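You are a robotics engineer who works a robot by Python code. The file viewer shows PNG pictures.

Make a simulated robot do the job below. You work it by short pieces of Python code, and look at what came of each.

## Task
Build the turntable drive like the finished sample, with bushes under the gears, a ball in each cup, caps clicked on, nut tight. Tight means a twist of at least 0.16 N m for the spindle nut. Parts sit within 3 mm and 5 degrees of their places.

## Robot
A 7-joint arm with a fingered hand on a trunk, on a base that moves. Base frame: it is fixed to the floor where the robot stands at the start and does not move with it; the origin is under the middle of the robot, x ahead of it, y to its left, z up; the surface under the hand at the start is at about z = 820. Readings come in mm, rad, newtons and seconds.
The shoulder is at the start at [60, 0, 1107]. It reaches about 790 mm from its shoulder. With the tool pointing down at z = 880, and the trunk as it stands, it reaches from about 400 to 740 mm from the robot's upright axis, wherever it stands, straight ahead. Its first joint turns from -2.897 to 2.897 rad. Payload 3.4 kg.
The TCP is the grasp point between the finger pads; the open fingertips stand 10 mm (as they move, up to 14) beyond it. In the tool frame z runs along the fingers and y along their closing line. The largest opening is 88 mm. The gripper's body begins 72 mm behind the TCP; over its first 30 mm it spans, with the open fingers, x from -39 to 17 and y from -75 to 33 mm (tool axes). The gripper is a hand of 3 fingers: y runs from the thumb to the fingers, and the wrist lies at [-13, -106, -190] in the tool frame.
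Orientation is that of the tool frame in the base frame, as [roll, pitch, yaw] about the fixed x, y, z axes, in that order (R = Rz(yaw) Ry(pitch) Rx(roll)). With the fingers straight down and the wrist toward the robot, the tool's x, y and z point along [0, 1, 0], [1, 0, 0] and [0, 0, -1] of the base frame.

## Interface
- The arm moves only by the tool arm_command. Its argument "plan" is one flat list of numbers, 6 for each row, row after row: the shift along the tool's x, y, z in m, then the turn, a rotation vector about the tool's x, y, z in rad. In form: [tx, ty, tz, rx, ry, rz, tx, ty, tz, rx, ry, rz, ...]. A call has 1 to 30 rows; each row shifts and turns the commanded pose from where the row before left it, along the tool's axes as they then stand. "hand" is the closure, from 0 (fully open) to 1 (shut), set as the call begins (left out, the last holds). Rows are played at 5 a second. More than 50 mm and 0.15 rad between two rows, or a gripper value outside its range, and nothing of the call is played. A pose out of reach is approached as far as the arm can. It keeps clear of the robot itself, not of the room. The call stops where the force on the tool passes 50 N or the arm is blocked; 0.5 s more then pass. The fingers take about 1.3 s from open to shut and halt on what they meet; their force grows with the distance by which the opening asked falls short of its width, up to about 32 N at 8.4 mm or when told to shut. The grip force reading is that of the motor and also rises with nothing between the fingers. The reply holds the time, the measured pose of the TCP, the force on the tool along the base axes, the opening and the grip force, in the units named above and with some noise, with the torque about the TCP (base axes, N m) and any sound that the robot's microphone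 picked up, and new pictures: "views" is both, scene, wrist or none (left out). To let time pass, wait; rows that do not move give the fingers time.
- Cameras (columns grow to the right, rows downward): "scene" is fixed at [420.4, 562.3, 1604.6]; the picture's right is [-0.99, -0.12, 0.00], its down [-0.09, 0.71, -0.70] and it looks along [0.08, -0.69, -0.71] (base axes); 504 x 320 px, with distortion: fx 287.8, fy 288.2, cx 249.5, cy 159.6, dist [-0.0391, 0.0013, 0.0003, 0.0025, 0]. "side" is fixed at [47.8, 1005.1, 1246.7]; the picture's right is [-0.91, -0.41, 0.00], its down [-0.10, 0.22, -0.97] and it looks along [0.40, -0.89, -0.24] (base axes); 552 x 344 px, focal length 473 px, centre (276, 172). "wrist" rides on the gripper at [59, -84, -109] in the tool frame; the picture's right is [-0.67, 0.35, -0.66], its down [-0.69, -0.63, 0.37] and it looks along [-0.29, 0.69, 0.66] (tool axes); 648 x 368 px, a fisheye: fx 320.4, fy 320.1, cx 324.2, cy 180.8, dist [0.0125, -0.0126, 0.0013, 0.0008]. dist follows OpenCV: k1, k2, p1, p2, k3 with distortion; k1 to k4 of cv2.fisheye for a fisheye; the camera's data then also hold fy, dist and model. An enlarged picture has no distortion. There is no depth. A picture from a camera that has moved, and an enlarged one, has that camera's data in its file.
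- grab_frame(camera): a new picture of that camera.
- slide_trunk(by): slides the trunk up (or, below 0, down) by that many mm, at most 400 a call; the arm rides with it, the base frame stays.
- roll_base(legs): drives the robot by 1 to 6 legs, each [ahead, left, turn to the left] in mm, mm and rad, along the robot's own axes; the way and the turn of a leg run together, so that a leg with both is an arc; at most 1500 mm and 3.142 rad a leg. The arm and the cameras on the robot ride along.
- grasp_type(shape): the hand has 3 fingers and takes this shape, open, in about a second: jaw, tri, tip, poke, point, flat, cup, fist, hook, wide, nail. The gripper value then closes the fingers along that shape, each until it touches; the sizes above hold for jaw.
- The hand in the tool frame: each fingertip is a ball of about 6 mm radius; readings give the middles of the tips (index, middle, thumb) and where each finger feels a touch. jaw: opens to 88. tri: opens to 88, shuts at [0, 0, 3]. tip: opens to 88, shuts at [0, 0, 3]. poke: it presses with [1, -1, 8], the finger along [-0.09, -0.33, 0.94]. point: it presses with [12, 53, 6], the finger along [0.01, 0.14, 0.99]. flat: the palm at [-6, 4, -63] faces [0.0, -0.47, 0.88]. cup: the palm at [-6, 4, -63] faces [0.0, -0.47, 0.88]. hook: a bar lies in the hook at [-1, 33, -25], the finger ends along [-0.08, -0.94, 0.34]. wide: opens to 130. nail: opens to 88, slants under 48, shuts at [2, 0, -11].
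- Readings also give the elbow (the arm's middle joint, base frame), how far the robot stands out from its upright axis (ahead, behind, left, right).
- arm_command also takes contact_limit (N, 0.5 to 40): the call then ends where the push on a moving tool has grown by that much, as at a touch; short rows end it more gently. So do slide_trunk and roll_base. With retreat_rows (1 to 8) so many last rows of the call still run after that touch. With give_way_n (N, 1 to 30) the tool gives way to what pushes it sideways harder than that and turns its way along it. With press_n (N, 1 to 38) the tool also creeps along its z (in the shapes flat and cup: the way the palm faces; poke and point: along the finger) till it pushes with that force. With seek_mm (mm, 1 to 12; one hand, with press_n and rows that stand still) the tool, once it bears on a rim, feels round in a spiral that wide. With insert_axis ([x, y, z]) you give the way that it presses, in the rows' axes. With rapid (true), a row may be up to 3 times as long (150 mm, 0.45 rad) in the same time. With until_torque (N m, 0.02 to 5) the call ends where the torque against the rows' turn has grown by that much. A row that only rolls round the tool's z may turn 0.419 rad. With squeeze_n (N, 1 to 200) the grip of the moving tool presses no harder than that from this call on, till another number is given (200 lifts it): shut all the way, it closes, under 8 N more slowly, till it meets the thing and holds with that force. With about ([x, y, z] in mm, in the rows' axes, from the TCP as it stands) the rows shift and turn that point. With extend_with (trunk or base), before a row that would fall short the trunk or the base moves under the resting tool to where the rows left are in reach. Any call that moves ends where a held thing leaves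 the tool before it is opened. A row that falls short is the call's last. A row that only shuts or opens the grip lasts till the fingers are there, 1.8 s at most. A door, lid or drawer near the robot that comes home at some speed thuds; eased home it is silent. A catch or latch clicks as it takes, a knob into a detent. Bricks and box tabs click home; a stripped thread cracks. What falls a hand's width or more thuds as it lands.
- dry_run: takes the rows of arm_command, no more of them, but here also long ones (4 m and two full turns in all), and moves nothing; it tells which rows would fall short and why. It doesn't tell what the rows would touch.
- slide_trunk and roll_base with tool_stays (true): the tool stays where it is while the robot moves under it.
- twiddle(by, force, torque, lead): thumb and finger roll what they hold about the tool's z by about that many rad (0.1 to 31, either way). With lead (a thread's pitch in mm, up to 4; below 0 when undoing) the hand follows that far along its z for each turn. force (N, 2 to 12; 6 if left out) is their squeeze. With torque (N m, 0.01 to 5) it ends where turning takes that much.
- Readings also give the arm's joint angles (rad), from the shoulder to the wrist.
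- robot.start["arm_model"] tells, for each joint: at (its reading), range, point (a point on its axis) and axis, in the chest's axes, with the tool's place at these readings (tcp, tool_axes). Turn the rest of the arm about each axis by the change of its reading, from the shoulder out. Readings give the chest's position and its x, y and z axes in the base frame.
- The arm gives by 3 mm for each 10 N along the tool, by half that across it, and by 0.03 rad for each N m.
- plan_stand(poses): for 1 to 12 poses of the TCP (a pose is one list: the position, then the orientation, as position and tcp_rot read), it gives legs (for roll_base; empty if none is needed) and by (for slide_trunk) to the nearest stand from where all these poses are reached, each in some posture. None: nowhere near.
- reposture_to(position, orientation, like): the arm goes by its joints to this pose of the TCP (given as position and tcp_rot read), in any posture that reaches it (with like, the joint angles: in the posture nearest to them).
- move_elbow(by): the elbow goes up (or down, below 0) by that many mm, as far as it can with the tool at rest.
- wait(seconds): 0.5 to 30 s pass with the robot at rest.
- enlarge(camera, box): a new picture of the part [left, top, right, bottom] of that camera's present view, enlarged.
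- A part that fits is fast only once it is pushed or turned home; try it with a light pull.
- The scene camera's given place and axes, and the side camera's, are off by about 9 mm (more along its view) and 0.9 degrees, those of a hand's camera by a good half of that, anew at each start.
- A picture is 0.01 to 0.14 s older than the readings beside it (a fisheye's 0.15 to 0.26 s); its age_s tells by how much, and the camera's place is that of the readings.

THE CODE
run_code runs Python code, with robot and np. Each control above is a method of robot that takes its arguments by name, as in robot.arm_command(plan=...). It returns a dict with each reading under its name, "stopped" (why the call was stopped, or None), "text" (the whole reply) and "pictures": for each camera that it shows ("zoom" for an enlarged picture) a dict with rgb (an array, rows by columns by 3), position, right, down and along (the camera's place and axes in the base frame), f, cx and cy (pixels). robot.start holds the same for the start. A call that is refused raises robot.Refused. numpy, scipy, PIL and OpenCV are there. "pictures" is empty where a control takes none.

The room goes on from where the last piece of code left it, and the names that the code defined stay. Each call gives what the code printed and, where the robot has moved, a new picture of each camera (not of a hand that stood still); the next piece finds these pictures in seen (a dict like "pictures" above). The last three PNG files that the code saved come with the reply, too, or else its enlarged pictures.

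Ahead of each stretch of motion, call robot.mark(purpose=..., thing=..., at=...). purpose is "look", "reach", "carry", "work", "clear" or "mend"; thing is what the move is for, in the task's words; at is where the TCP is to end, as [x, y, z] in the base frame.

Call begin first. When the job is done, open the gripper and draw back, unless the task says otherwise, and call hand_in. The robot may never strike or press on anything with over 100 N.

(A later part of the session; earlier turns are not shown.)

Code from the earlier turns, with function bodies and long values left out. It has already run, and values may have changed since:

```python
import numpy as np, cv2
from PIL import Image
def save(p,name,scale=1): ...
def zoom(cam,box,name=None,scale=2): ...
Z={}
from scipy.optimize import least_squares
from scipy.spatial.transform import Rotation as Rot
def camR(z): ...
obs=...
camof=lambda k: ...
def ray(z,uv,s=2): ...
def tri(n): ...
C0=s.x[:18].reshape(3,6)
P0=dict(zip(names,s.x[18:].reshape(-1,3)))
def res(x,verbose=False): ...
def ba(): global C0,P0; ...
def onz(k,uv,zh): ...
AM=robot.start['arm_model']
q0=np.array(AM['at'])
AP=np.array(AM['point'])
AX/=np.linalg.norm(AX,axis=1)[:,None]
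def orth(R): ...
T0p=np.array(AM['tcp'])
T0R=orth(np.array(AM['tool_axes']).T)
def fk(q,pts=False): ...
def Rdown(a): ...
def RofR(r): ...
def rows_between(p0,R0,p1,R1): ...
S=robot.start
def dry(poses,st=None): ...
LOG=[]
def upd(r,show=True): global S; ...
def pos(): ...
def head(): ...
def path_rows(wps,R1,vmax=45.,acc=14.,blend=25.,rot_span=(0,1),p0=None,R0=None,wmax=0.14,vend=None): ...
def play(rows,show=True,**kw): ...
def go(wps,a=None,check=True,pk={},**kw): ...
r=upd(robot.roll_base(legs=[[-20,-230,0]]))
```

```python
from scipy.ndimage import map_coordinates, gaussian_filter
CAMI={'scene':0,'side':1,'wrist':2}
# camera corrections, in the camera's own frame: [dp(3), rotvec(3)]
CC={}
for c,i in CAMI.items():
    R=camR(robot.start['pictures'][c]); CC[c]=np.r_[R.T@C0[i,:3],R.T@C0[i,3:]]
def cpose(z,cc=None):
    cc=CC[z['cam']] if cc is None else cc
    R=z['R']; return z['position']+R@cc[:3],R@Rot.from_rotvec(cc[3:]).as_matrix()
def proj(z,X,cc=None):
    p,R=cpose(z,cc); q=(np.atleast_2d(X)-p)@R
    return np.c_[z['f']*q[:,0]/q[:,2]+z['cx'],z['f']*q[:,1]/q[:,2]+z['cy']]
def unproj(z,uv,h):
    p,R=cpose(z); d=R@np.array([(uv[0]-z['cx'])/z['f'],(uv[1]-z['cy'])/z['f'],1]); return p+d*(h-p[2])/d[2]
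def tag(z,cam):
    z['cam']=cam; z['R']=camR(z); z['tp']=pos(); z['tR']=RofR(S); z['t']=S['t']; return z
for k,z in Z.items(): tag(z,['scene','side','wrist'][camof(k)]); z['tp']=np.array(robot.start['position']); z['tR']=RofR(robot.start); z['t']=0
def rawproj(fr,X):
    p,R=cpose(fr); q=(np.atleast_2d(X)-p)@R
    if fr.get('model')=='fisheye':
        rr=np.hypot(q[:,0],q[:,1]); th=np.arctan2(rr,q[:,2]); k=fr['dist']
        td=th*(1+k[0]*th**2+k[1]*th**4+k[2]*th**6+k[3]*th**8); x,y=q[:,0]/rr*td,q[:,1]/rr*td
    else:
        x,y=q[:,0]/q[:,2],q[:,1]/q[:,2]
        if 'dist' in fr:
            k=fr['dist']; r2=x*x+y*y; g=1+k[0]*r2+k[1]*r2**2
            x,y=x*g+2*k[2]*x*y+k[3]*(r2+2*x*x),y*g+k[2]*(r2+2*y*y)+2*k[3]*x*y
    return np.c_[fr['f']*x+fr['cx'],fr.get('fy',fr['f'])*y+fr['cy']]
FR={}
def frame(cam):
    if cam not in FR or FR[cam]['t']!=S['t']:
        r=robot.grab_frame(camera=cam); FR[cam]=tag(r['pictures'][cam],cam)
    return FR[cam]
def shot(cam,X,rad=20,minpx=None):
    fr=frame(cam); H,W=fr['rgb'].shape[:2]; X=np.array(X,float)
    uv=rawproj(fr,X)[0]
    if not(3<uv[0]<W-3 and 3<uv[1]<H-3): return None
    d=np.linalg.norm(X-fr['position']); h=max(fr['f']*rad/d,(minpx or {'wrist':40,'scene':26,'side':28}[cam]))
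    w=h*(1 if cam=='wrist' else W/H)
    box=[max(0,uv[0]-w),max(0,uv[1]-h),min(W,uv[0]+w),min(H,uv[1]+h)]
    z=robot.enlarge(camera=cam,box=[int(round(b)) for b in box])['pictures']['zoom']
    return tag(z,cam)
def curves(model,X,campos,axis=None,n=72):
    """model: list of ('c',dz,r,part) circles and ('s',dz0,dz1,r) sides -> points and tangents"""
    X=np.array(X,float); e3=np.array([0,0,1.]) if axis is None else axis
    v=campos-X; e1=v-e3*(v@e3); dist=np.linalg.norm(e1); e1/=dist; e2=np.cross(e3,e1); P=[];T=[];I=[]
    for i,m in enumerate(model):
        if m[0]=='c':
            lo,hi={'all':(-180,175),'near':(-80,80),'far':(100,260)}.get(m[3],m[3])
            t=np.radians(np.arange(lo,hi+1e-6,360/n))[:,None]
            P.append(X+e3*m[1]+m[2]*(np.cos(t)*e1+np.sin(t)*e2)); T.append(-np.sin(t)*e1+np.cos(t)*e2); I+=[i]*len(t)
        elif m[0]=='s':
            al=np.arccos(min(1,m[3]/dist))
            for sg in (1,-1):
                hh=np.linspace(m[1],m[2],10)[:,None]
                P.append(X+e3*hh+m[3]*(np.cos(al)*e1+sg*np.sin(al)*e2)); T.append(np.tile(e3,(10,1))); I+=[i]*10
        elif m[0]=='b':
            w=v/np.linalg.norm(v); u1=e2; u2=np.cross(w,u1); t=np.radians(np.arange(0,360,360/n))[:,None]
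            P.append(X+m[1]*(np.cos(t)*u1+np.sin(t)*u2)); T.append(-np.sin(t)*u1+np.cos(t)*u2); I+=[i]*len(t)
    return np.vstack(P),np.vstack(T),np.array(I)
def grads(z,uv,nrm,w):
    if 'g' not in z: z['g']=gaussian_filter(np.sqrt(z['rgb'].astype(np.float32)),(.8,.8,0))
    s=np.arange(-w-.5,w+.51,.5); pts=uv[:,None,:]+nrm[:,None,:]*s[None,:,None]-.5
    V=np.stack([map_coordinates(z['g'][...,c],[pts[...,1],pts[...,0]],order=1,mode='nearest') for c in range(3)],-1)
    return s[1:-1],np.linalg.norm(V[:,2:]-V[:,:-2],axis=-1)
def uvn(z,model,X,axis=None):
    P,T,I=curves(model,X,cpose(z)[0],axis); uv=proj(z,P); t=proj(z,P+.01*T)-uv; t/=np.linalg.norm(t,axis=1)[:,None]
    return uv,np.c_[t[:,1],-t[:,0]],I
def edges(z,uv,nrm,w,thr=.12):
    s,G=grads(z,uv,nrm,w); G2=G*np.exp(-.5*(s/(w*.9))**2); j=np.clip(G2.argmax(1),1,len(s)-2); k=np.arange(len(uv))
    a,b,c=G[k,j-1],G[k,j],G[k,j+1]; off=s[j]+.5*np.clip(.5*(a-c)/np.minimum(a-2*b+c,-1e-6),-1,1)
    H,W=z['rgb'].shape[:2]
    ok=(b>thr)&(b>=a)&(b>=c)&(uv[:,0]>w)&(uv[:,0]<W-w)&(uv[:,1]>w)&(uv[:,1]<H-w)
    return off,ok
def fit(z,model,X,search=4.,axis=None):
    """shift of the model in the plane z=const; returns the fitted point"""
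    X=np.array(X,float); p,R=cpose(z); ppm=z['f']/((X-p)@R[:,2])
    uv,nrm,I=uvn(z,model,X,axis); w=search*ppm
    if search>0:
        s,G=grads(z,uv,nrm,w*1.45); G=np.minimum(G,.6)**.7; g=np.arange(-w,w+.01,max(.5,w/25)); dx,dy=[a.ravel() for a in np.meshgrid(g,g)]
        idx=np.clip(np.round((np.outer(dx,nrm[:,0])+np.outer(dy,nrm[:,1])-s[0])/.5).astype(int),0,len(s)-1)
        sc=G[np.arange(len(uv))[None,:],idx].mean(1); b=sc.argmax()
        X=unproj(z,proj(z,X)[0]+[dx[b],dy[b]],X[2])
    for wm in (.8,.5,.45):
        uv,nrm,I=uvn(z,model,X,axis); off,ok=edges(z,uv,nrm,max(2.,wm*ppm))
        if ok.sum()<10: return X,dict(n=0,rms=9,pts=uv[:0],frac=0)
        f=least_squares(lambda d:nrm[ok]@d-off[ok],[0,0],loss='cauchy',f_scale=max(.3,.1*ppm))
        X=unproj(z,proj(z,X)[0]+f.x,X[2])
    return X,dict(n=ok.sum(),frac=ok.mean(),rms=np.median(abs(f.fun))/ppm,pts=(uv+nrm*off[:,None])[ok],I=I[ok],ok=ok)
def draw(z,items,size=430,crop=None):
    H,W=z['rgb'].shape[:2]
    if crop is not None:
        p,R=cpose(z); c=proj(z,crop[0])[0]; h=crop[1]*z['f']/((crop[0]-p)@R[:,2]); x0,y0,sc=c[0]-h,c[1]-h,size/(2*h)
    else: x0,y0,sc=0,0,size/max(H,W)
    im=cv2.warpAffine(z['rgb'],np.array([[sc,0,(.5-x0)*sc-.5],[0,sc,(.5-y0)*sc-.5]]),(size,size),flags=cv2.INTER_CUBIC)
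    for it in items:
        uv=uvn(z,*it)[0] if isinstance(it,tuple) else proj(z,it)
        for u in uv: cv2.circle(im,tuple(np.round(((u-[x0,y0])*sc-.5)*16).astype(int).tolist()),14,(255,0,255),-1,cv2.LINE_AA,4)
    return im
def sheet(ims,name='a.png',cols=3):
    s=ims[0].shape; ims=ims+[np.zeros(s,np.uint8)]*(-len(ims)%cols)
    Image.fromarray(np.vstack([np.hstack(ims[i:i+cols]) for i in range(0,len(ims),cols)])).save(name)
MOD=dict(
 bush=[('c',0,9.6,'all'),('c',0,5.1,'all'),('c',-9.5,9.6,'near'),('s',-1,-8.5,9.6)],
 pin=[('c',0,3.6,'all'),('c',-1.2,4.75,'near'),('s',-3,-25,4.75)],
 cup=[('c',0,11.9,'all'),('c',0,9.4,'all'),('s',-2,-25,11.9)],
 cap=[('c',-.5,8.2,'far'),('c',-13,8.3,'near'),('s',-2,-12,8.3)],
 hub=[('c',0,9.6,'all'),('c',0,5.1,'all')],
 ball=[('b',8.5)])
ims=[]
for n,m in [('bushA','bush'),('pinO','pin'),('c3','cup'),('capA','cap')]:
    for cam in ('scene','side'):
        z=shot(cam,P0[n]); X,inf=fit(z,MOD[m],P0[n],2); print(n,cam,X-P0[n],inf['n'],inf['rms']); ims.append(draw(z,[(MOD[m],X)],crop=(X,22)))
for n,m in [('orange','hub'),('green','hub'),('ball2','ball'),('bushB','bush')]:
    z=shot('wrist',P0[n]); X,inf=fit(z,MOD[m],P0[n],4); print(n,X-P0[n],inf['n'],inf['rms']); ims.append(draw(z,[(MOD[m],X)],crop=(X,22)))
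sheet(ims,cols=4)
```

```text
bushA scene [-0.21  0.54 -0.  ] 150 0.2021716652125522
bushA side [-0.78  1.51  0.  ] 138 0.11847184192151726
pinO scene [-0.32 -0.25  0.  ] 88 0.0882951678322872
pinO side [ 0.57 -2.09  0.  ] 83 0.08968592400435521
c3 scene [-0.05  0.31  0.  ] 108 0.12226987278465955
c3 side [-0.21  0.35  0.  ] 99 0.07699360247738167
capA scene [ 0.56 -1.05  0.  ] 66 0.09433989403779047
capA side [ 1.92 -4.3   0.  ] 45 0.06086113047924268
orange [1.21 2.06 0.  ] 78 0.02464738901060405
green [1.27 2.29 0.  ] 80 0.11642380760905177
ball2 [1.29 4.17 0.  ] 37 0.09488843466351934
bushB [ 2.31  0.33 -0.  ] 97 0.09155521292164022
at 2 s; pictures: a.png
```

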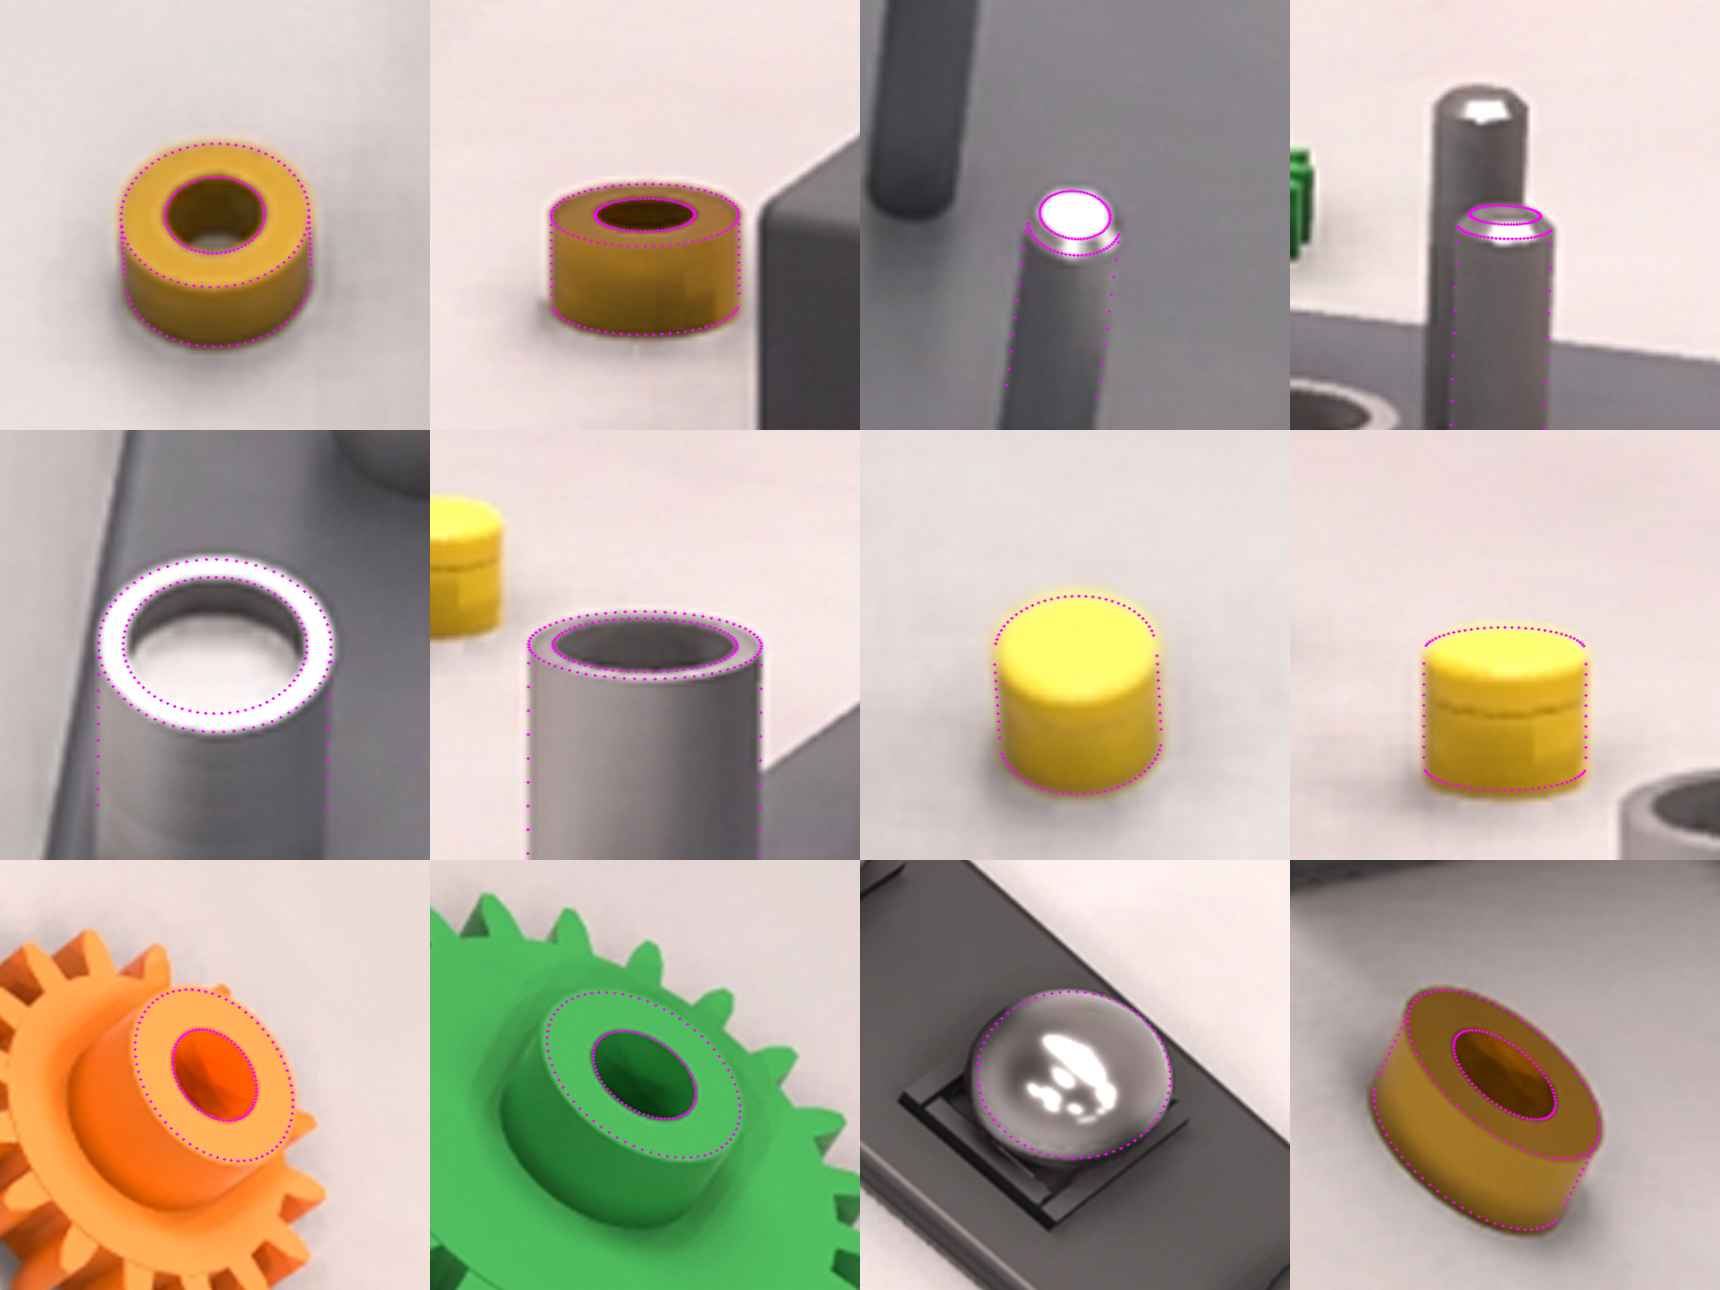

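```python
MOD.update(pin=[('c',0,3.35,'all'),('c',-1.5,4.8,'near'),('s',-3,-22,4.8)],
 cap=[('c',-.6,8.2,'far'),('c',-14.2,8.3,'near'),('s',-2,-13,8.35)],ball=[('b',9.0)],
 plat=[('c',0,5.1,'all'),('c',0,21.5,'all')],hole=[('c',0,5.1,'all')],
 nut=[('c',-.8,14.2,'far'),('c',-16.5,14.3,'near'),('s',-2,-15,14.4)])
P={k:v.copy() for k,v in P0.items()}
P['ball3']=P['ball2']+(P['ball5']-P['ball2'])/3; P['ball4']=P['ball2']+(P['ball5']-P['ball2'])*2/3
KIND={}
for n in P:
    for pre,m in [('bush','bush'),('pin','pin'),('cap','cap'),('ball','ball')]:
        if n.startswith(pre): KIND[n]=m
for n in ('c1','c2','c3','c4','c5'): KIND[n]='cup'
for n in ('orange','green','blue','red'): KIND[n]='hub'
KIND.update(platter='plat',white='hole',nut='nut')
OB=[]
def observe(cam,ns,search=3,name='a.png',cols=6,size=280,add=True):
    ims=[];out={}
    for n in ns:
        z=shot(cam,P[n],24 if KIND[n] in('plat','nut') else 18)
        if z is None: continue
        X,inf=fit(z,MOD[KIND[n]],P[n],search); good=inf['frac']>.5 and inf['rms']<.25
        print(cam,n,X-P[n],'frac %.2f rms %.2f'%(inf['frac'],inf['rms']),'' if good else 'BAD')
        im=draw(z,[(MOD[KIND[n]],X)],size=size,crop=(X,26 if KIND[n] in('plat','nut') else 19)); cv2.putText(im,n,(5,18),0,.6,(0,0,255),2); ims.append(im)
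        out[n]=X
        if good and add: OB.append(dict(n=n,uv=proj(z,X)[0],z={k:v for k,v in z.items() if k not in('rgb','g')}))
    if ims and name: sheet(ims,name,cols=min(cols,len(ims)))
    return out
observe('scene',list(KIND),2,'a.png',cols=7,size=220)
observe('side',[n for n in KIND if not n.startswith('ball') and n not in('bushB','c2','green')],1.5,'b.png',cols=7,size=220)
observe('wrist',['orange','green','white','bushB','capA','ball1','ball2','ball3','ball4','ball5'],4,'c.png',cols=5,size=260);
```

```text
scene ball1 [-0.34 -0.47  0.  ] frac 0.65 rms 0.08 
scene ball2 [-0.66  0.2   0.  ] frac 0.78 rms 0.09 
scene ball5 [-0.02 -0.18  0.  ] frac 0.71 rms 0.10 
scene bushA [-0.23  0.53  0.  ] frac 0.74 rms 0.19 
scene bushB [0.07 0.5  0.  ] frac 0.77 rms 0.12 
scene bushC [-0.13  0.81  0.  ] frac 0.70 rms 0.20 
scene bushD [-0.19  0.49  0.  ] frac 0.74 rms 0.22 
scene capA [ 0.73 -1.97  0.  ] frac 0.72 rms 0.09 
scene capB [ 1.16 -0.43  0.  ] frac 0.60 rms 0.09 
scene capC [ 0.09 -0.71  0.  ] frac 0.87 rms 0.03 
scene capD [-0.21  0.06  0.  ] frac 0.73 rms 0.08 
scene pinB [-0.27 -0.15  0.  ] frac 0.70 rms 0.10 
scene pinG [-0.13 -0.32  0.  ] frac 0.79 rms 0.09 
scene pinM [-0.23 -0.41  0.  ] frac 0.80 rms 0.06 
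scene pinO [-0.18 -0.25  0.  ] frac 0.76 rms 0.11 
scene ball3 [-0.53 -0.06  0.  ] frac 0.74 rms 0.12 
scene ball4 [-0.19 -0.46  0.  ] frac 0.64 rms 0.12 
scene c1 [-0.04  0.03  0.  ] frac 0.71 rms 0.15 
scene c2 [-0.14  0.34  0.  ] frac 0.69 rms 0.17 
scene c3 [-0.05  0.31  0.  ] frac 0.68 rms 0.12 
scene c4 [-0.09  0.33  0.  ] frac 0.70 rms 0.14 
scene c5 [-0.3   0.44  0.  ] frac 0.69 rms 0.09 
scene orange [-0.48  1.61  0.  ] frac 0.67 rms 0.14 
scene green [-0.97  0.28  0.  ] frac 0.72 rms 0.16 
scene blue [0.43 0.14 0.  ] frac 0.75 rms 0.19 
scene red [-0.03  0.1   0.  ] frac 0.67 rms 0.09 
scene platter [-0.16 -0.05  0.  ] frac 0.72 rms 0.09 
scene white [-0.13  0.19  0.  ] frac 0.82 rms 0.19 
scene nut [-0.05  0.81  0.  ] frac 0.38 rms 0.12 BAD
side bushA [-0.81  1.52  0.  ] frac 0.72 rms 0.12 
side bushC [-0.22  0.73  0.  ] frac 0.69 rms 0.12 
side bushD [-0.74  0.48 -0.  ] frac 0.74 rms 0.08 
side capA [ 2.22 -4.92  0.  ] frac 0.71 rms 0.06 
side capB [ 2.25 -2.33  0.  ] frac 0.59 rms 0.05 
side capC [ 0.97 -2.48  0.  ] frac 0.72 rms 0.03 
side capD [ 0.97 -1.52  0.  ] frac 0.53 rms 0.04 
side pinB [ 0.23 -1.9   0.  ] frac 0.66 rms 0.08 
side pinG [ 0.71 -2.62  0.  ] frac 0.66 rms 0.06 
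side pinM [ 0.53 -2.39  0.  ] frac 0.74 rms 0.07 
side pinO [ 0.62 -2.47  0.  ] frac 0.74 rms 0.08 
side c1 [-0.28  0.62  0.  ] frac 0.63 rms 0.09 
side c3 [-0.2   0.33  0.  ] frac 0.60 rms 0.08 
side c4 [-0.59  1.17  0.  ] frac 0.79 rms 0.14 
side c5 [-0.53  1.01  0.  ] frac 0.78 rms 0.09 
side orange [ 0.24 -1.1   0.  ] frac 0.78 rms 0.13 
side blue [-0.25  0.35  0.  ] frac 0.85 rms 0.10 
side red [-0.44  0.41  0.  ] frac 0.76 rms 0.13 
side platter [-0.49  0.31  0.  ] frac 0.76 rms 0.10 
side white [-1.24  1.86 -0.  ] frac 0.89 rms 0.20 
side nut [ 0.41 -0.57  0.  ] frac 0.00 rms 9.00 BAD
wrist orange [1.19 2.05 0.  ] frac 0.51 rms 0.03 
wrist green [1.27 2.27 0.  ] frac 0.56 rms 0.10 
wrist white [3.91 1.53 0.  ] frac 0.85 rms 0.03 
wrist bushB [ 2.31  0.3  -0.  ] frac 0.50 rms 0.12 BAD
wrist ball1 [0.95 3.89 0.  ] frac 0.62 rms 0.06 
wrist ball2 [0.66 4.21 0.  ] frac 0.71 rms 0.06 
wrist ball3 [0.75 3.99 0.  ] frac 0.72 rms 0.06 
wrist ball4 [0.9  3.63 0.  ] frac 0.65 rms 0.04 
wrist ball5 [1.01 3.31 0.  ] frac 0.51 rms 0.05
at 2 s; pictures: a.png, b.png, c.png
```

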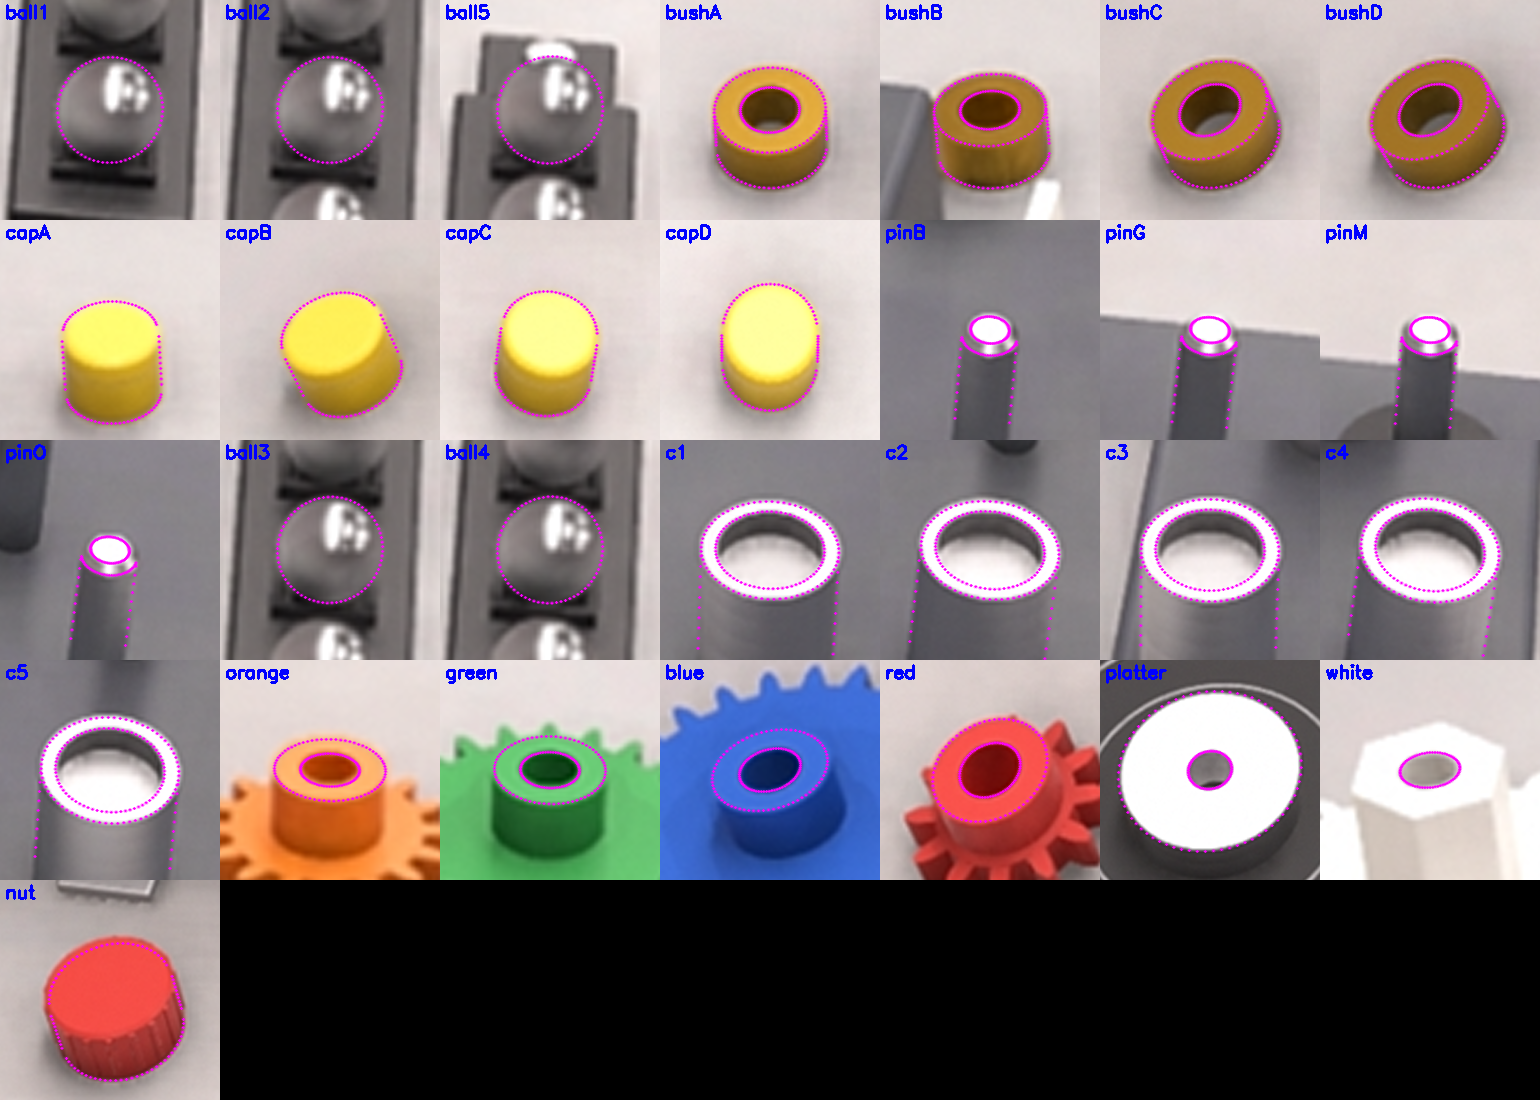

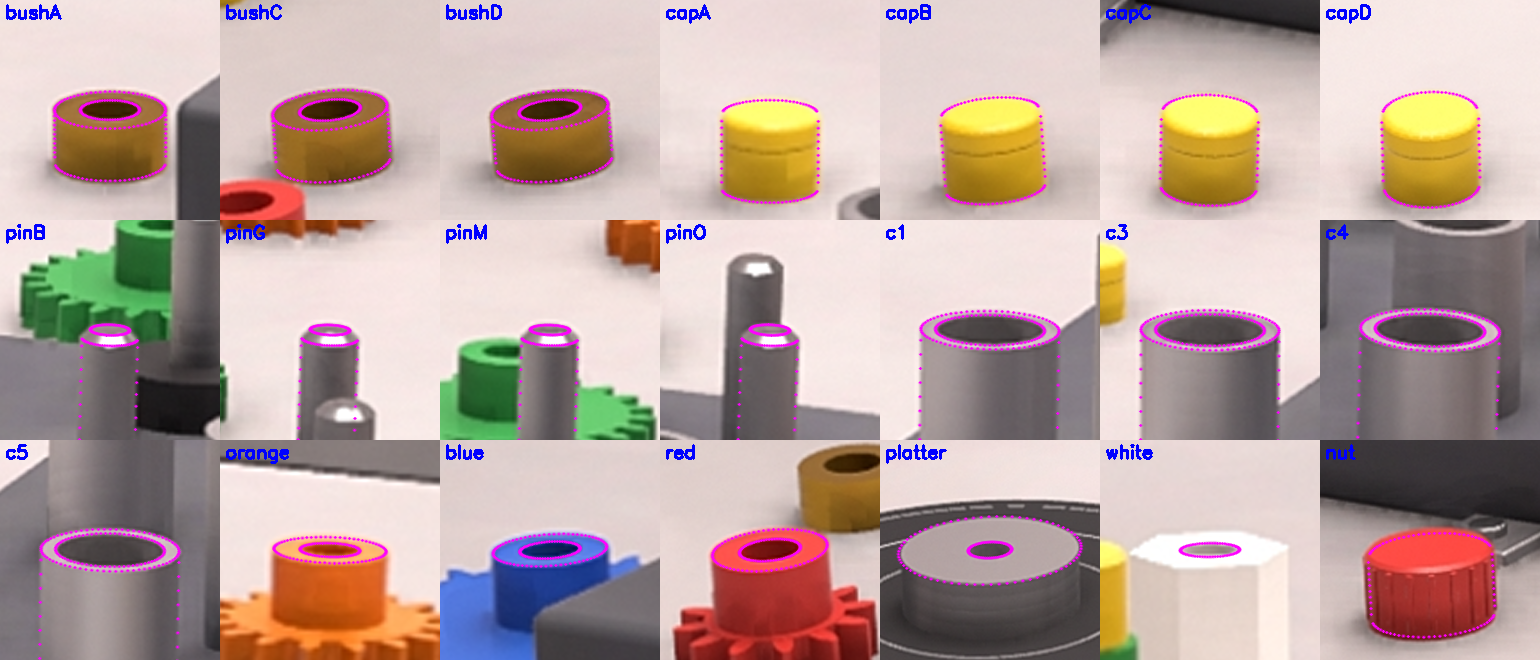

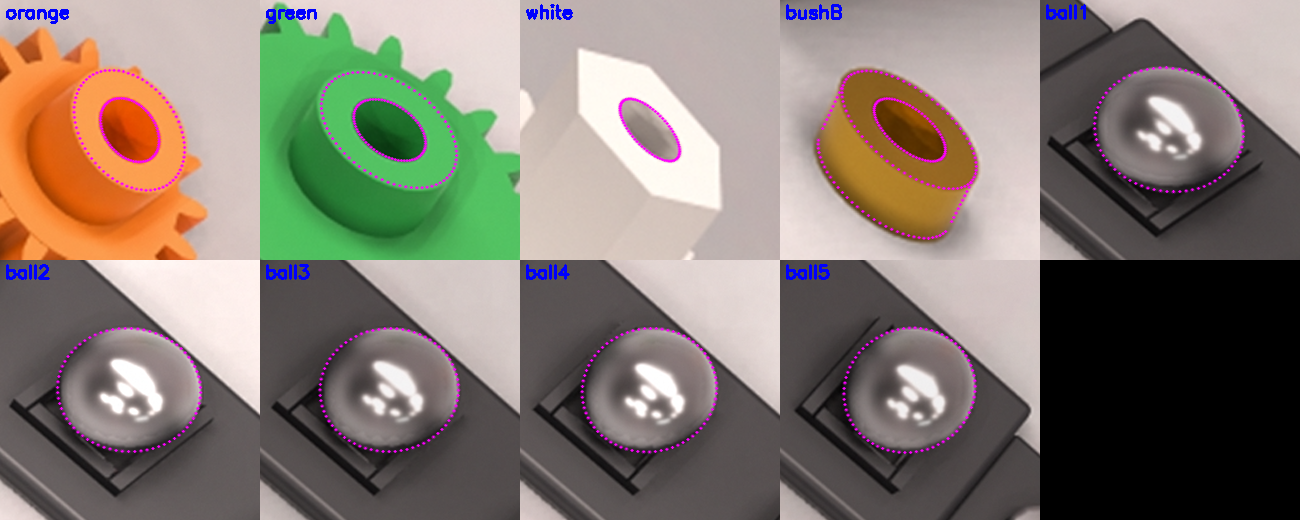

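```python
for k in ('w1','w2','w3'):
    for n in obs[k]:
        if n in KIND and KIND[n]!='nut':
            z=Z[k]; X,inf=fit(z,MOD[KIND[n]],P[n],1.5)
            if inf['frac']>.45 and inf['rms']<.25: OB.append(dict(n=n,uv=proj(z,X)[0],z={a:b for a,b in z.items() if a not in('rgb','g')}))
robot.mark(purpose='reach',thing='bush',at=[545,-88,830])
go([[400,-340,1020]],a=-0.45,hand=0.63)
observe('wrist',['pinM','pinG','pinO','pinB','c1','c2','c3','c4','c5','bushA','bushB','capA','white','green','orange','platter'],5,'a.png',cols=6,size=240,add=False);
```

```text
t=4.9 p=[402.8, -338.6, 1019.9] a=-0.451 tilt=[-0.08 -0.09] F=[0.2, -0.2, -0.4] T=[0.01, -0.01, -0.01] gap=31.4 gf=0.1 tips=[[5.3, 21.7, 3.3], [-8.9, 22.1, 2.8], [0.1, -23.1, 2.9]] trunk=[-580.0, 10.0] | joints allow a turn about the tool's z of: [3.316, -3.665]
wrist pinM [ 1.67 -1.15  0.  ] frac 0.74 rms 0.07 
wrist pinG [ 1.45 -0.89  0.  ] frac 0.74 rms 0.08 
wrist pinO [ 1.31 -0.82  0.  ] frac 0.57 rms 0.06 
wrist pinB [ 1.72 -0.35  0.  ] frac 0.71 rms 0.07 
wrist c1 [ 2.07 -1.17  0.  ] frac 0.82 rms 0.08 
wrist bushA [ 1.55 -1.32  0.  ] frac 0.69 rms 0.23 
wrist bushB [ 2.11 -1.91  0.  ] frac 0.43 rms 0.07 BAD
wrist capA [ 3.72 -2.05  0.  ] frac 0.65 rms 0.03 
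wrist white [ 3.32 -1.82  0.  ] frac 0.81 rms 0.06 
wrist green [ 1.01 -1.66  0.  ] frac 0.46 rms 0.07 BAD
wrist orange [-4.88  8.5   0.  ] frac 0.00 rms 9.00 BAD
at 5 s; pictures: scene, wrist, side, a.png
```

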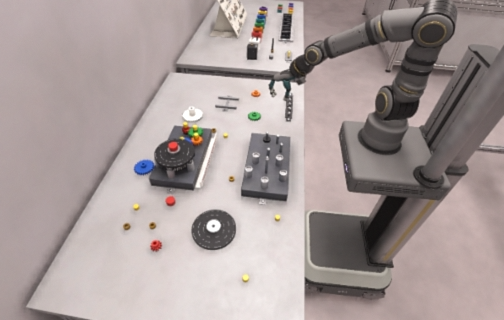

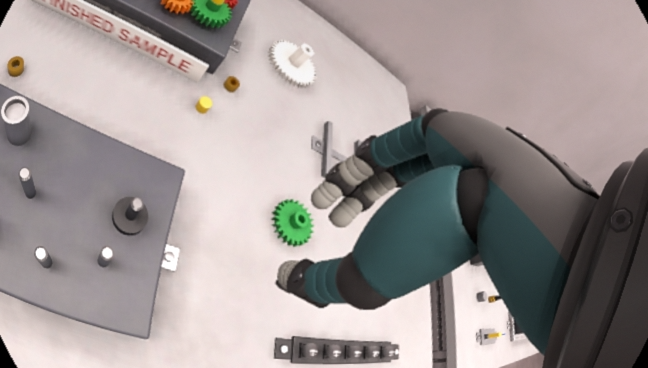

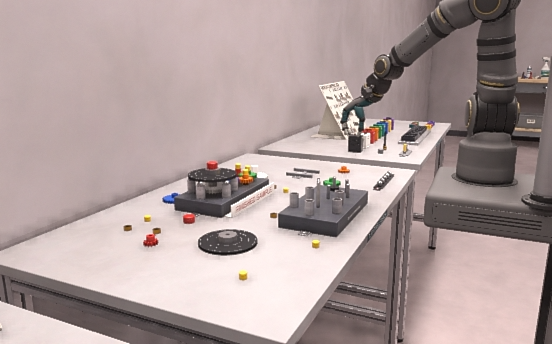

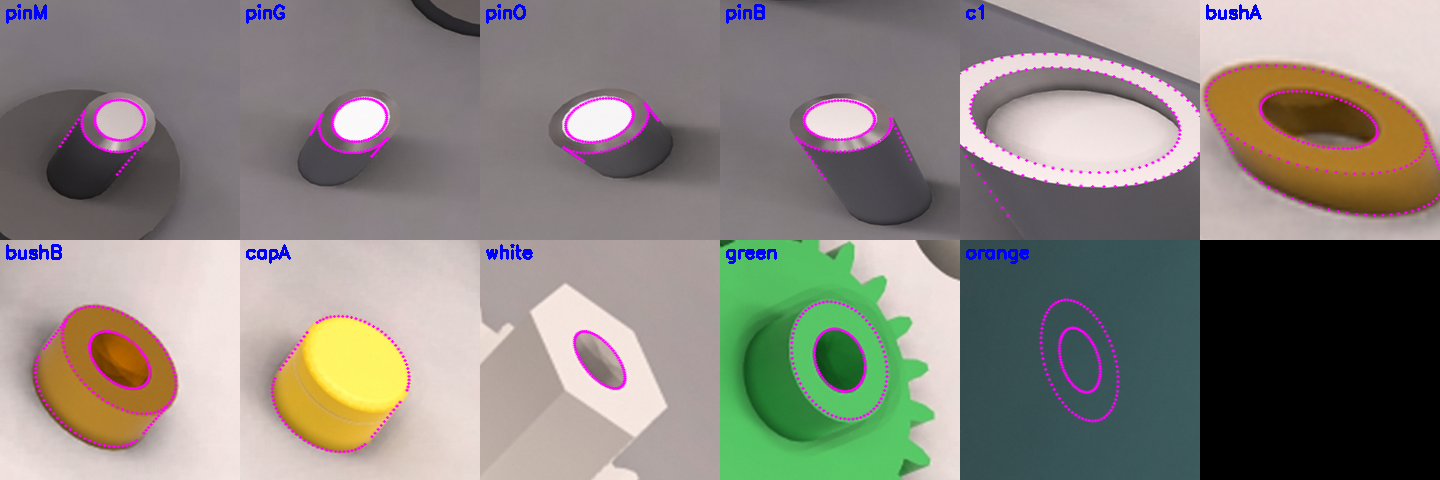

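```python
def fitdims(z,model,X,w=.9):
    X,inf=fit(z,model,X,3); p,R=cpose(z); ppm=z['f']/((X-p)@R[:,2])
    uv,nrm,I=uvn(z,model,X); off,ok=edges(z,uv,nrm,w*ppm,.08); tgt=(uv+nrm*off[:,None])
    ri=[2 if m[0]=='c' else 3 if m[0]=='s' else 1 for m in model]
    def mk(x): return [tuple(list(m[:j])+[m[j]+d]+list(m[j+1:])) for m,j,d in zip(model,ri,x[2:])]
    def f(x):
        u,n_,_=uvn(z,mk(x),X+[x[0],x[1],0]); return np.r_[((u-tgt)*n_).sum(1)[ok]/ppm,x[2:]*.02]
    s=least_squares(f,np.zeros(2+len(model)),loss='cauchy',f_scale=.08); return [(m[0],round(m[j],2)) for m,j in zip(mk(s.x),ri)]
for n in ('pinM','pinG','pinB','c1','bushA','bushB','capA','green'):
    print(n,fitdims(shot('wrist',P[n],18),MOD[KIND[n]],P[n]))
```

```text
pinM [('c', np.float64(3.51)), ('c', np.float64(5.0)), ('s', np.float64(4.96))]
pinG [('c', np.float64(3.55)), ('c', np.float64(5.01)), ('s', np.float64(4.99))]
pinB [('c', np.float64(3.51)), ('c', np.float64(5.01)), ('s', np.float64(4.96))]
c1 [('c', np.float64(12.01)), ('c', np.float64(9.36)), ('s', np.float64(11.88))]
bushA [('c', np.float64(9.83)), ('c', np.float64(5.16)), ('c', np.float64(10.0)), ('s', np.float64(9.81))]
bushB [('c', np.float64(9.93)), ('c', np.float64(5.19)), ('c', np.float64(10.15)), ('s', np.float64(9.88))]
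capA [('c', np.float64(8.17)), ('c', np.float64(8.43)), ('s', np.float64(8.54))]
green [('c', np.float64(10.05)), ('c', np.float64(5.2))]
at 5 s; pictures: 153_zoom.png, 154_zoom.png, 155_zoom.png
```

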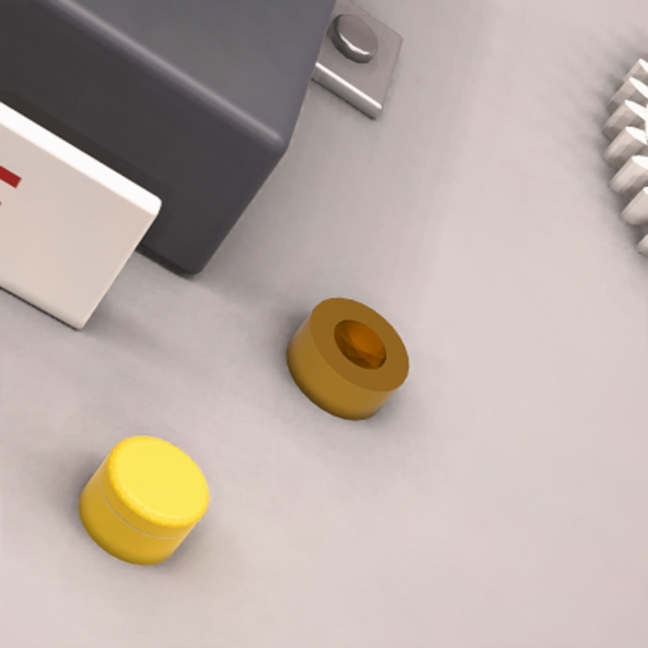

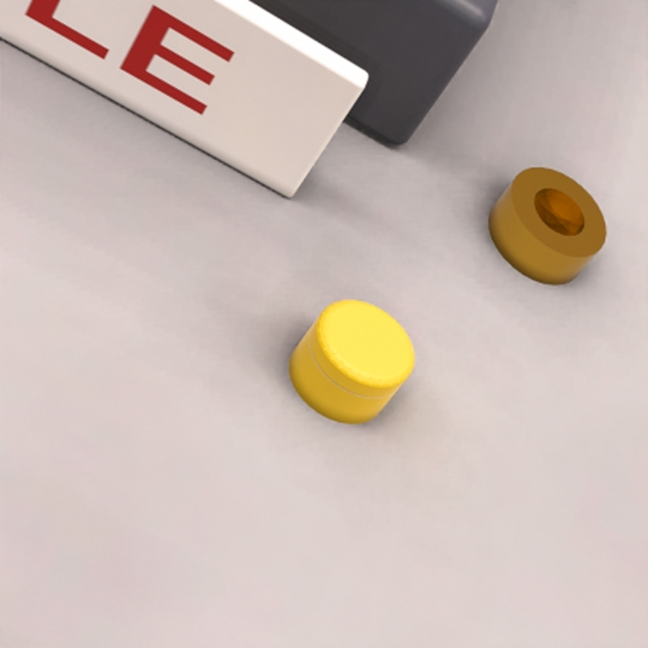

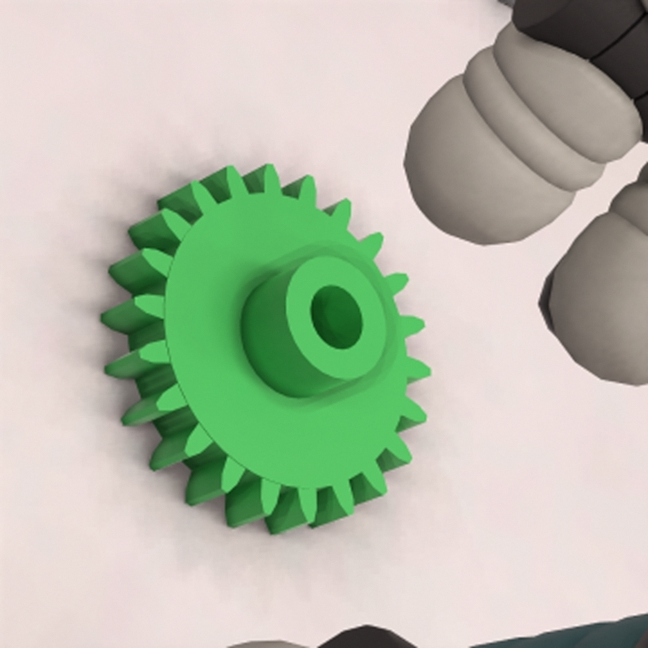

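```python
MOD.update(pin=[('c',0,3.5,'all'),('c',-1.5,5.0,'near'),('s',-3,-22,4.97)],
 bush=[('c',0,9.95,'all'),('c',0,5.2,'all'),('c',-10,10,'near'),('s',-1,-9,9.95)],
 cup=[('c',0,12,'all'),('c',0,9.35,'all'),('s',-2,-25,11.95)],
 cap=[('c',-.6,8.2,'far'),('c',-14.2,8.45,'near'),('s',-2,-13,8.5)],
 hub=[('c',0,10,'all'),('c',0,5.2,'all')],hole=[('c',0,5.2,'all')],plat=[('c',0,5.3,'all'),('c',0,21.5,'all')],
 nut=[('c',-.8,14.7,'far'),('c',-16.5,15,'near'),('s',-2,-15,15)])
observe('wrist',['pinM','pinG','pinO','pinB','c1','bushA','bushB','capA','white','green'],4,None)
go([[470,-200,1010]],a=-0.8)
observe('wrist',['pinM','pinG','pinO','pinB','c1','c2','c3','c4','c5','bushA','bushB','capA','white','green','orange','platter'],4,'a.png',cols=6,size=240);
```

```text
wrist pinM [ 1.81 -1.29  0.  ] frac 0.94 rms 0.02 
wrist pinG [ 1.6  -1.04  0.  ] frac 0.94 rms 0.04 
wrist pinO [ 1.38 -0.61  0.  ] frac 0.86 rms 0.04 
wrist pinB [ 1.94 -0.33  0.  ] frac 0.90 rms 0.02 
wrist c1 [ 2.08 -1.17  0.  ] frac 0.91 rms 0.02 
wrist bushA [ 1.9  -1.22  0.  ] frac 0.81 rms 0.09 
wrist bushB [ 2.1  -1.97  0.  ] frac 0.81 rms 0.03 
wrist capA [ 3.79 -2.11  0.  ] frac 0.78 rms 0.04 
wrist white [ 3.32 -1.83  0.  ] frac 0.93 rms 0.01 
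wrist green [ 0.91 -1.67  0.  ] frac 0.96 rms 0.03 
t=7.5 p=[469.2, -202.0, 1011.6] a=-0.799 tilt=[-0.19  0.03] F=[0.1, -0.1, 0.0] T=[-0.01, 0.05, 0.03] gap=31.4 gf=0.0 tips=[[5.3, 21.7, 3.3], [-8.9, 22.1, 2.8], [0.1, -23.1, 2.9]] trunk=[-580.0, 10.0] | joints allow a turn about the tool's z of: [2.269, -0.873]
wrist pinM [ 1.22 -3.72  0.  ] frac 0.50 rms 0.02 
wrist pinG [ 0.64 -3.52  0.  ] frac 0.93 rms 0.04 
wrist pinB [ 1.28 -2.02  0.  ] frac 0.91 rms 0.05 
wrist c1 [ 2.16 -1.86  0.  ] frac 0.76 rms 0.08 
wrist c3 [ 2.48 -1.28  0.  ] frac 0.68 rms 0.09 
wrist c5 [ 1.75 -0.7   0.  ] frac 0.63 rms 0.10 
wrist bushA [ 2.41 -1.1   0.  ] frac 0.84 rms 0.05 
wrist bushB [ 3.11 -3.14  0.  ] frac 0.87 rms 0.03 
wrist capA [ 3.95 -4.26  0.  ] frac 0.73 rms 0.03 
wrist white [ 4.85 -3.73  0.  ] frac 0.92 rms 0.01 
wrist green [ 1.07 -4.82  0.  ] frac 0.12 rms 0.03 BAD
wrist orange [ 2.59 -9.37  0.  ] frac 0.00 rms 9.00 BAD
at 7 s; pictures: scene, wrist, side, a.png
```

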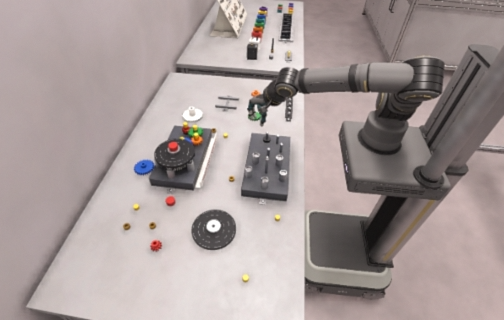

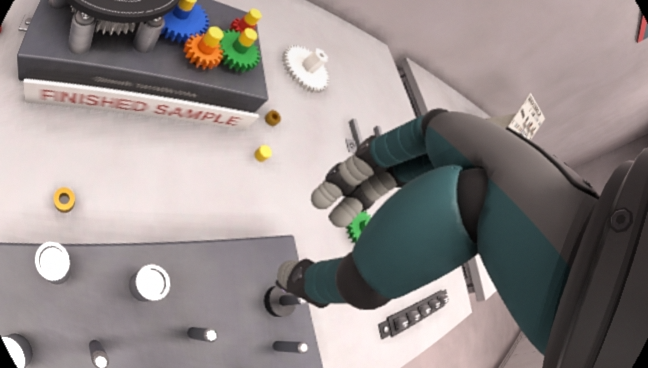

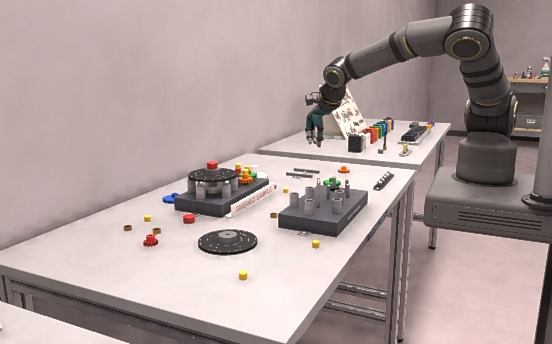

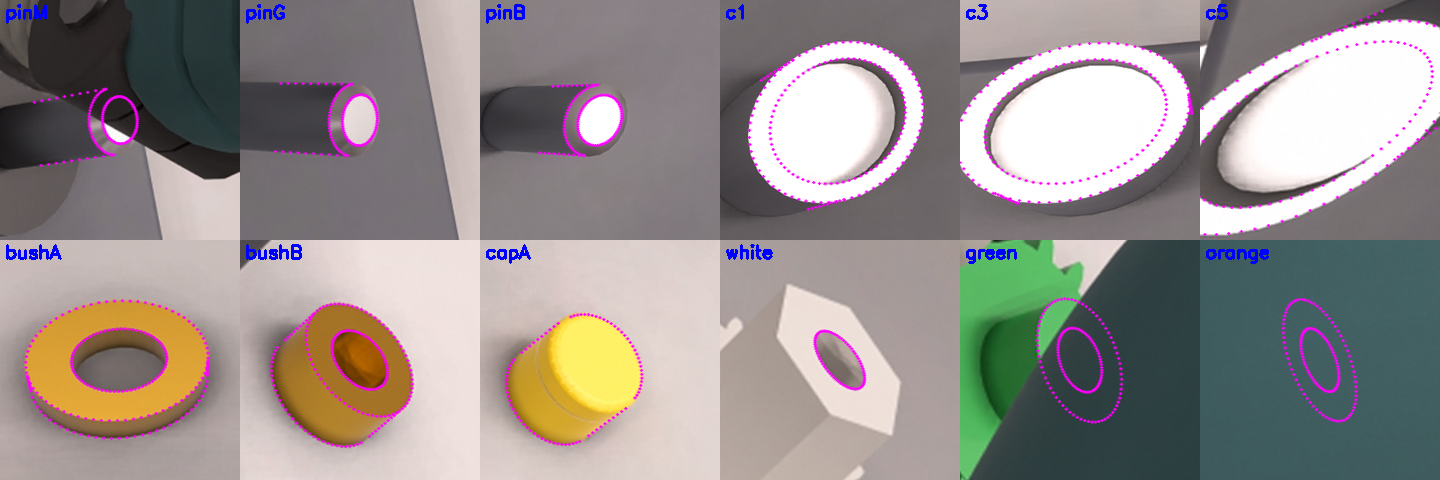

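```python
from scipy.sparse import lil_matrix
GROUPS=[['c1','c2','c3','c4','c5'],['pinM','pinG','pinO','pinB'],['bushA','bushB','bushC','bushD'],['capA','capB','capC','capD'],['ball1','ball2','ball3','ball4','ball5'],['orange','green','blue','red']]
VE={}
def BA(sp=1.0,sr=.002,verbose=True):
    global VE
    ns=sorted({o['n'] for o in OB}); ts=sorted({o['z']['t'] for o in OB if o['z']['cam']=='wrist'}); cams=['scene','side','wrist']
    nv=len(ts); i0=18+6*nv
    def f(x):
        cc=dict(zip(cams,x[:18].reshape(3,6))); ve=x[18:i0].reshape(-1,6); X=x[i0:].reshape(-1,3); r=[]
        for o in OB:
            z=o['z']; Xi=X[ns.index(o['n'])]
            if z['cam']=='wrist':
                e=ve[ts.index(z['t'])]; Xi=z['tp']+Rot.from_rotvec(-e[3:]).apply(Xi-z['tp']-e[:3])
            d=np.linalg.norm(Xi-z['position']); sg=(.06+d*.0003) if z['cam']=='wrist' else .15
            r.append((proj(z,Xi,cc[z['cam']])[0]-o['uv'])*d/z['f']/sg)
        r=list(np.ravel(r))
        for c,s in zip(cams,[1,1,.55]): r+=list(cc[c][:3]/(6*s))+list(cc[c][3:]/(.01*s))
        r+=list((ve[:,:3]/sp).ravel())+list((ve[:,3:]/sr).ravel())
        for g in GROUPS:
            zz=np.array([X[ns.index(n),2] for n in g if n in ns]); r+=list((zz-zz.mean())/.1)
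        r+=list(((X-np.array([P[n] for n in ns]))/30).ravel())
        return np.array(r)
    x0=np.r_[np.concatenate([CC[c] for c in cams]),np.zeros(6*nv),np.ravel([P[n] for n in ns])]
    s=least_squares(f,x0,loss='soft_l1',x_scale='jac',max_nfev=25)
    for c,v in zip(cams,s.x[:18].reshape(3,6)): CC[c]=v
    VE=dict(zip(ts,s.x[18:i0].reshape(-1,6)))
    for n,v in zip(ns,s.x[i0:].reshape(-1,3)): P[n]=v
    rr=s.fun[:2*len(OB)].reshape(-1,2); sd=np.sqrt(np.diag(np.linalg.inv(s.jac.T@s.jac)))
    print('rms',np.sqrt((rr**2).mean()),'outl',[(o['n'],o['z']['cam'],o['z']['t'],np.round(e,1).tolist()) for o,e in zip(OB,rr) if np.hypot(*e)>3])
    for i,c in enumerate(cams): print(c,CC[c][:3],np.degrees(CC[c][3:]),'sd',sd[6*i:6*i+3],np.degrees(sd[6*i+3:6*i+6]))
    for t,e in VE.items(): print(t,e[:3],np.degrees(e[3:]))
    if verbose:
        for n in ns: print(n,P[n])
BA()
zoom('wrist',[130,0,280,100],'a.png',1.6)
z=shot('side',pos()+[0,0,45],90); save(z,'b.png',2)
```

```text
rms 0.848044941373604 outl [('ball1', 'scene', 2.0, [0.2, 3.2]), ('orange', 'scene', 2.0, [-0.3, -4.6]), ('white', 'side', 2.0, [-0.9, -4.3]), ('ball5', 'wrist', 0, [-0.8, -2.9])]
scene [ 1.47 -3.66 -7.57] [-0.46  0.92 -0.22] sd [3.   2.66 4.  ] [0.04 0.12 0.11]
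side [ 1.41 -2.75 -0.03] [-0.53  0.09  0.19] sd [4.   2.88 4.87] [0.02 0.15 0.04]
wrist [-1.72  0.6   2.24] [-0.23  0.46 -0.56] sd [2.47 2.09 2.54] [0.12 0.09 0.12]
0 [ 0.34  0.09 -0.36] [0.02 0.03 0.01]
2.0 [ 0.27 -2.16 -0.11] [-0.21  0.02  0.25]
4.9 [-1.23  0.84 -0.27] [0.01 0.06 0.05]
7.5 [-1.74  1.18 -1.95] [-0.05 -0.    0.01]
ball1 [ 348.43 -490.17  831.07]
ball2 [ 347.85 -526.23  831.03]
ball3 [ 347.19 -562.53  831.05]
ball4 [ 346.69 -598.85  831.05]
ball5 [ 346.02 -635.16  831.01]
blue [ 876.58 -104.16  840.33]
bushA [545.03 -88.34 828.76]
bushB [ 660.4  -340.26  828.8 ]
bushC [761.1  130.83 828.77]
bushD [839.9  144.33 828.8 ]
c1 [ 465.74 -148.69  894.68]
c2 [ 382.7  -147.02  894.59]
c3 [483.37 -80.66 894.68]
c4 [367.52 -78.37 894.64]
c5 [426.2  -39.79 894.65]
capA [ 605.12 -312.9   832.88]
capB [836.82  72.04 832.91]
capC [374.87  55.35 832.89]
capD [453.3  258.29 832.89]
green [ 500.95 -461.12  840.25]
orange [ 511.13 -637.22  840.27]
pinB [ 423.59 -181.8   898.5 ]
pinG [ 393.34 -257.58  898.5 ]
pinM [ 434.25 -269.38  898.52]
pinO [ 377.93 -212.52  898.48]
platter [568.66 116.96 840.83]
red [727.89 194.82 840.35]
white [ 774.59 -430.97  863.28]
at 7 s; pictures: a.png, b.png
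```

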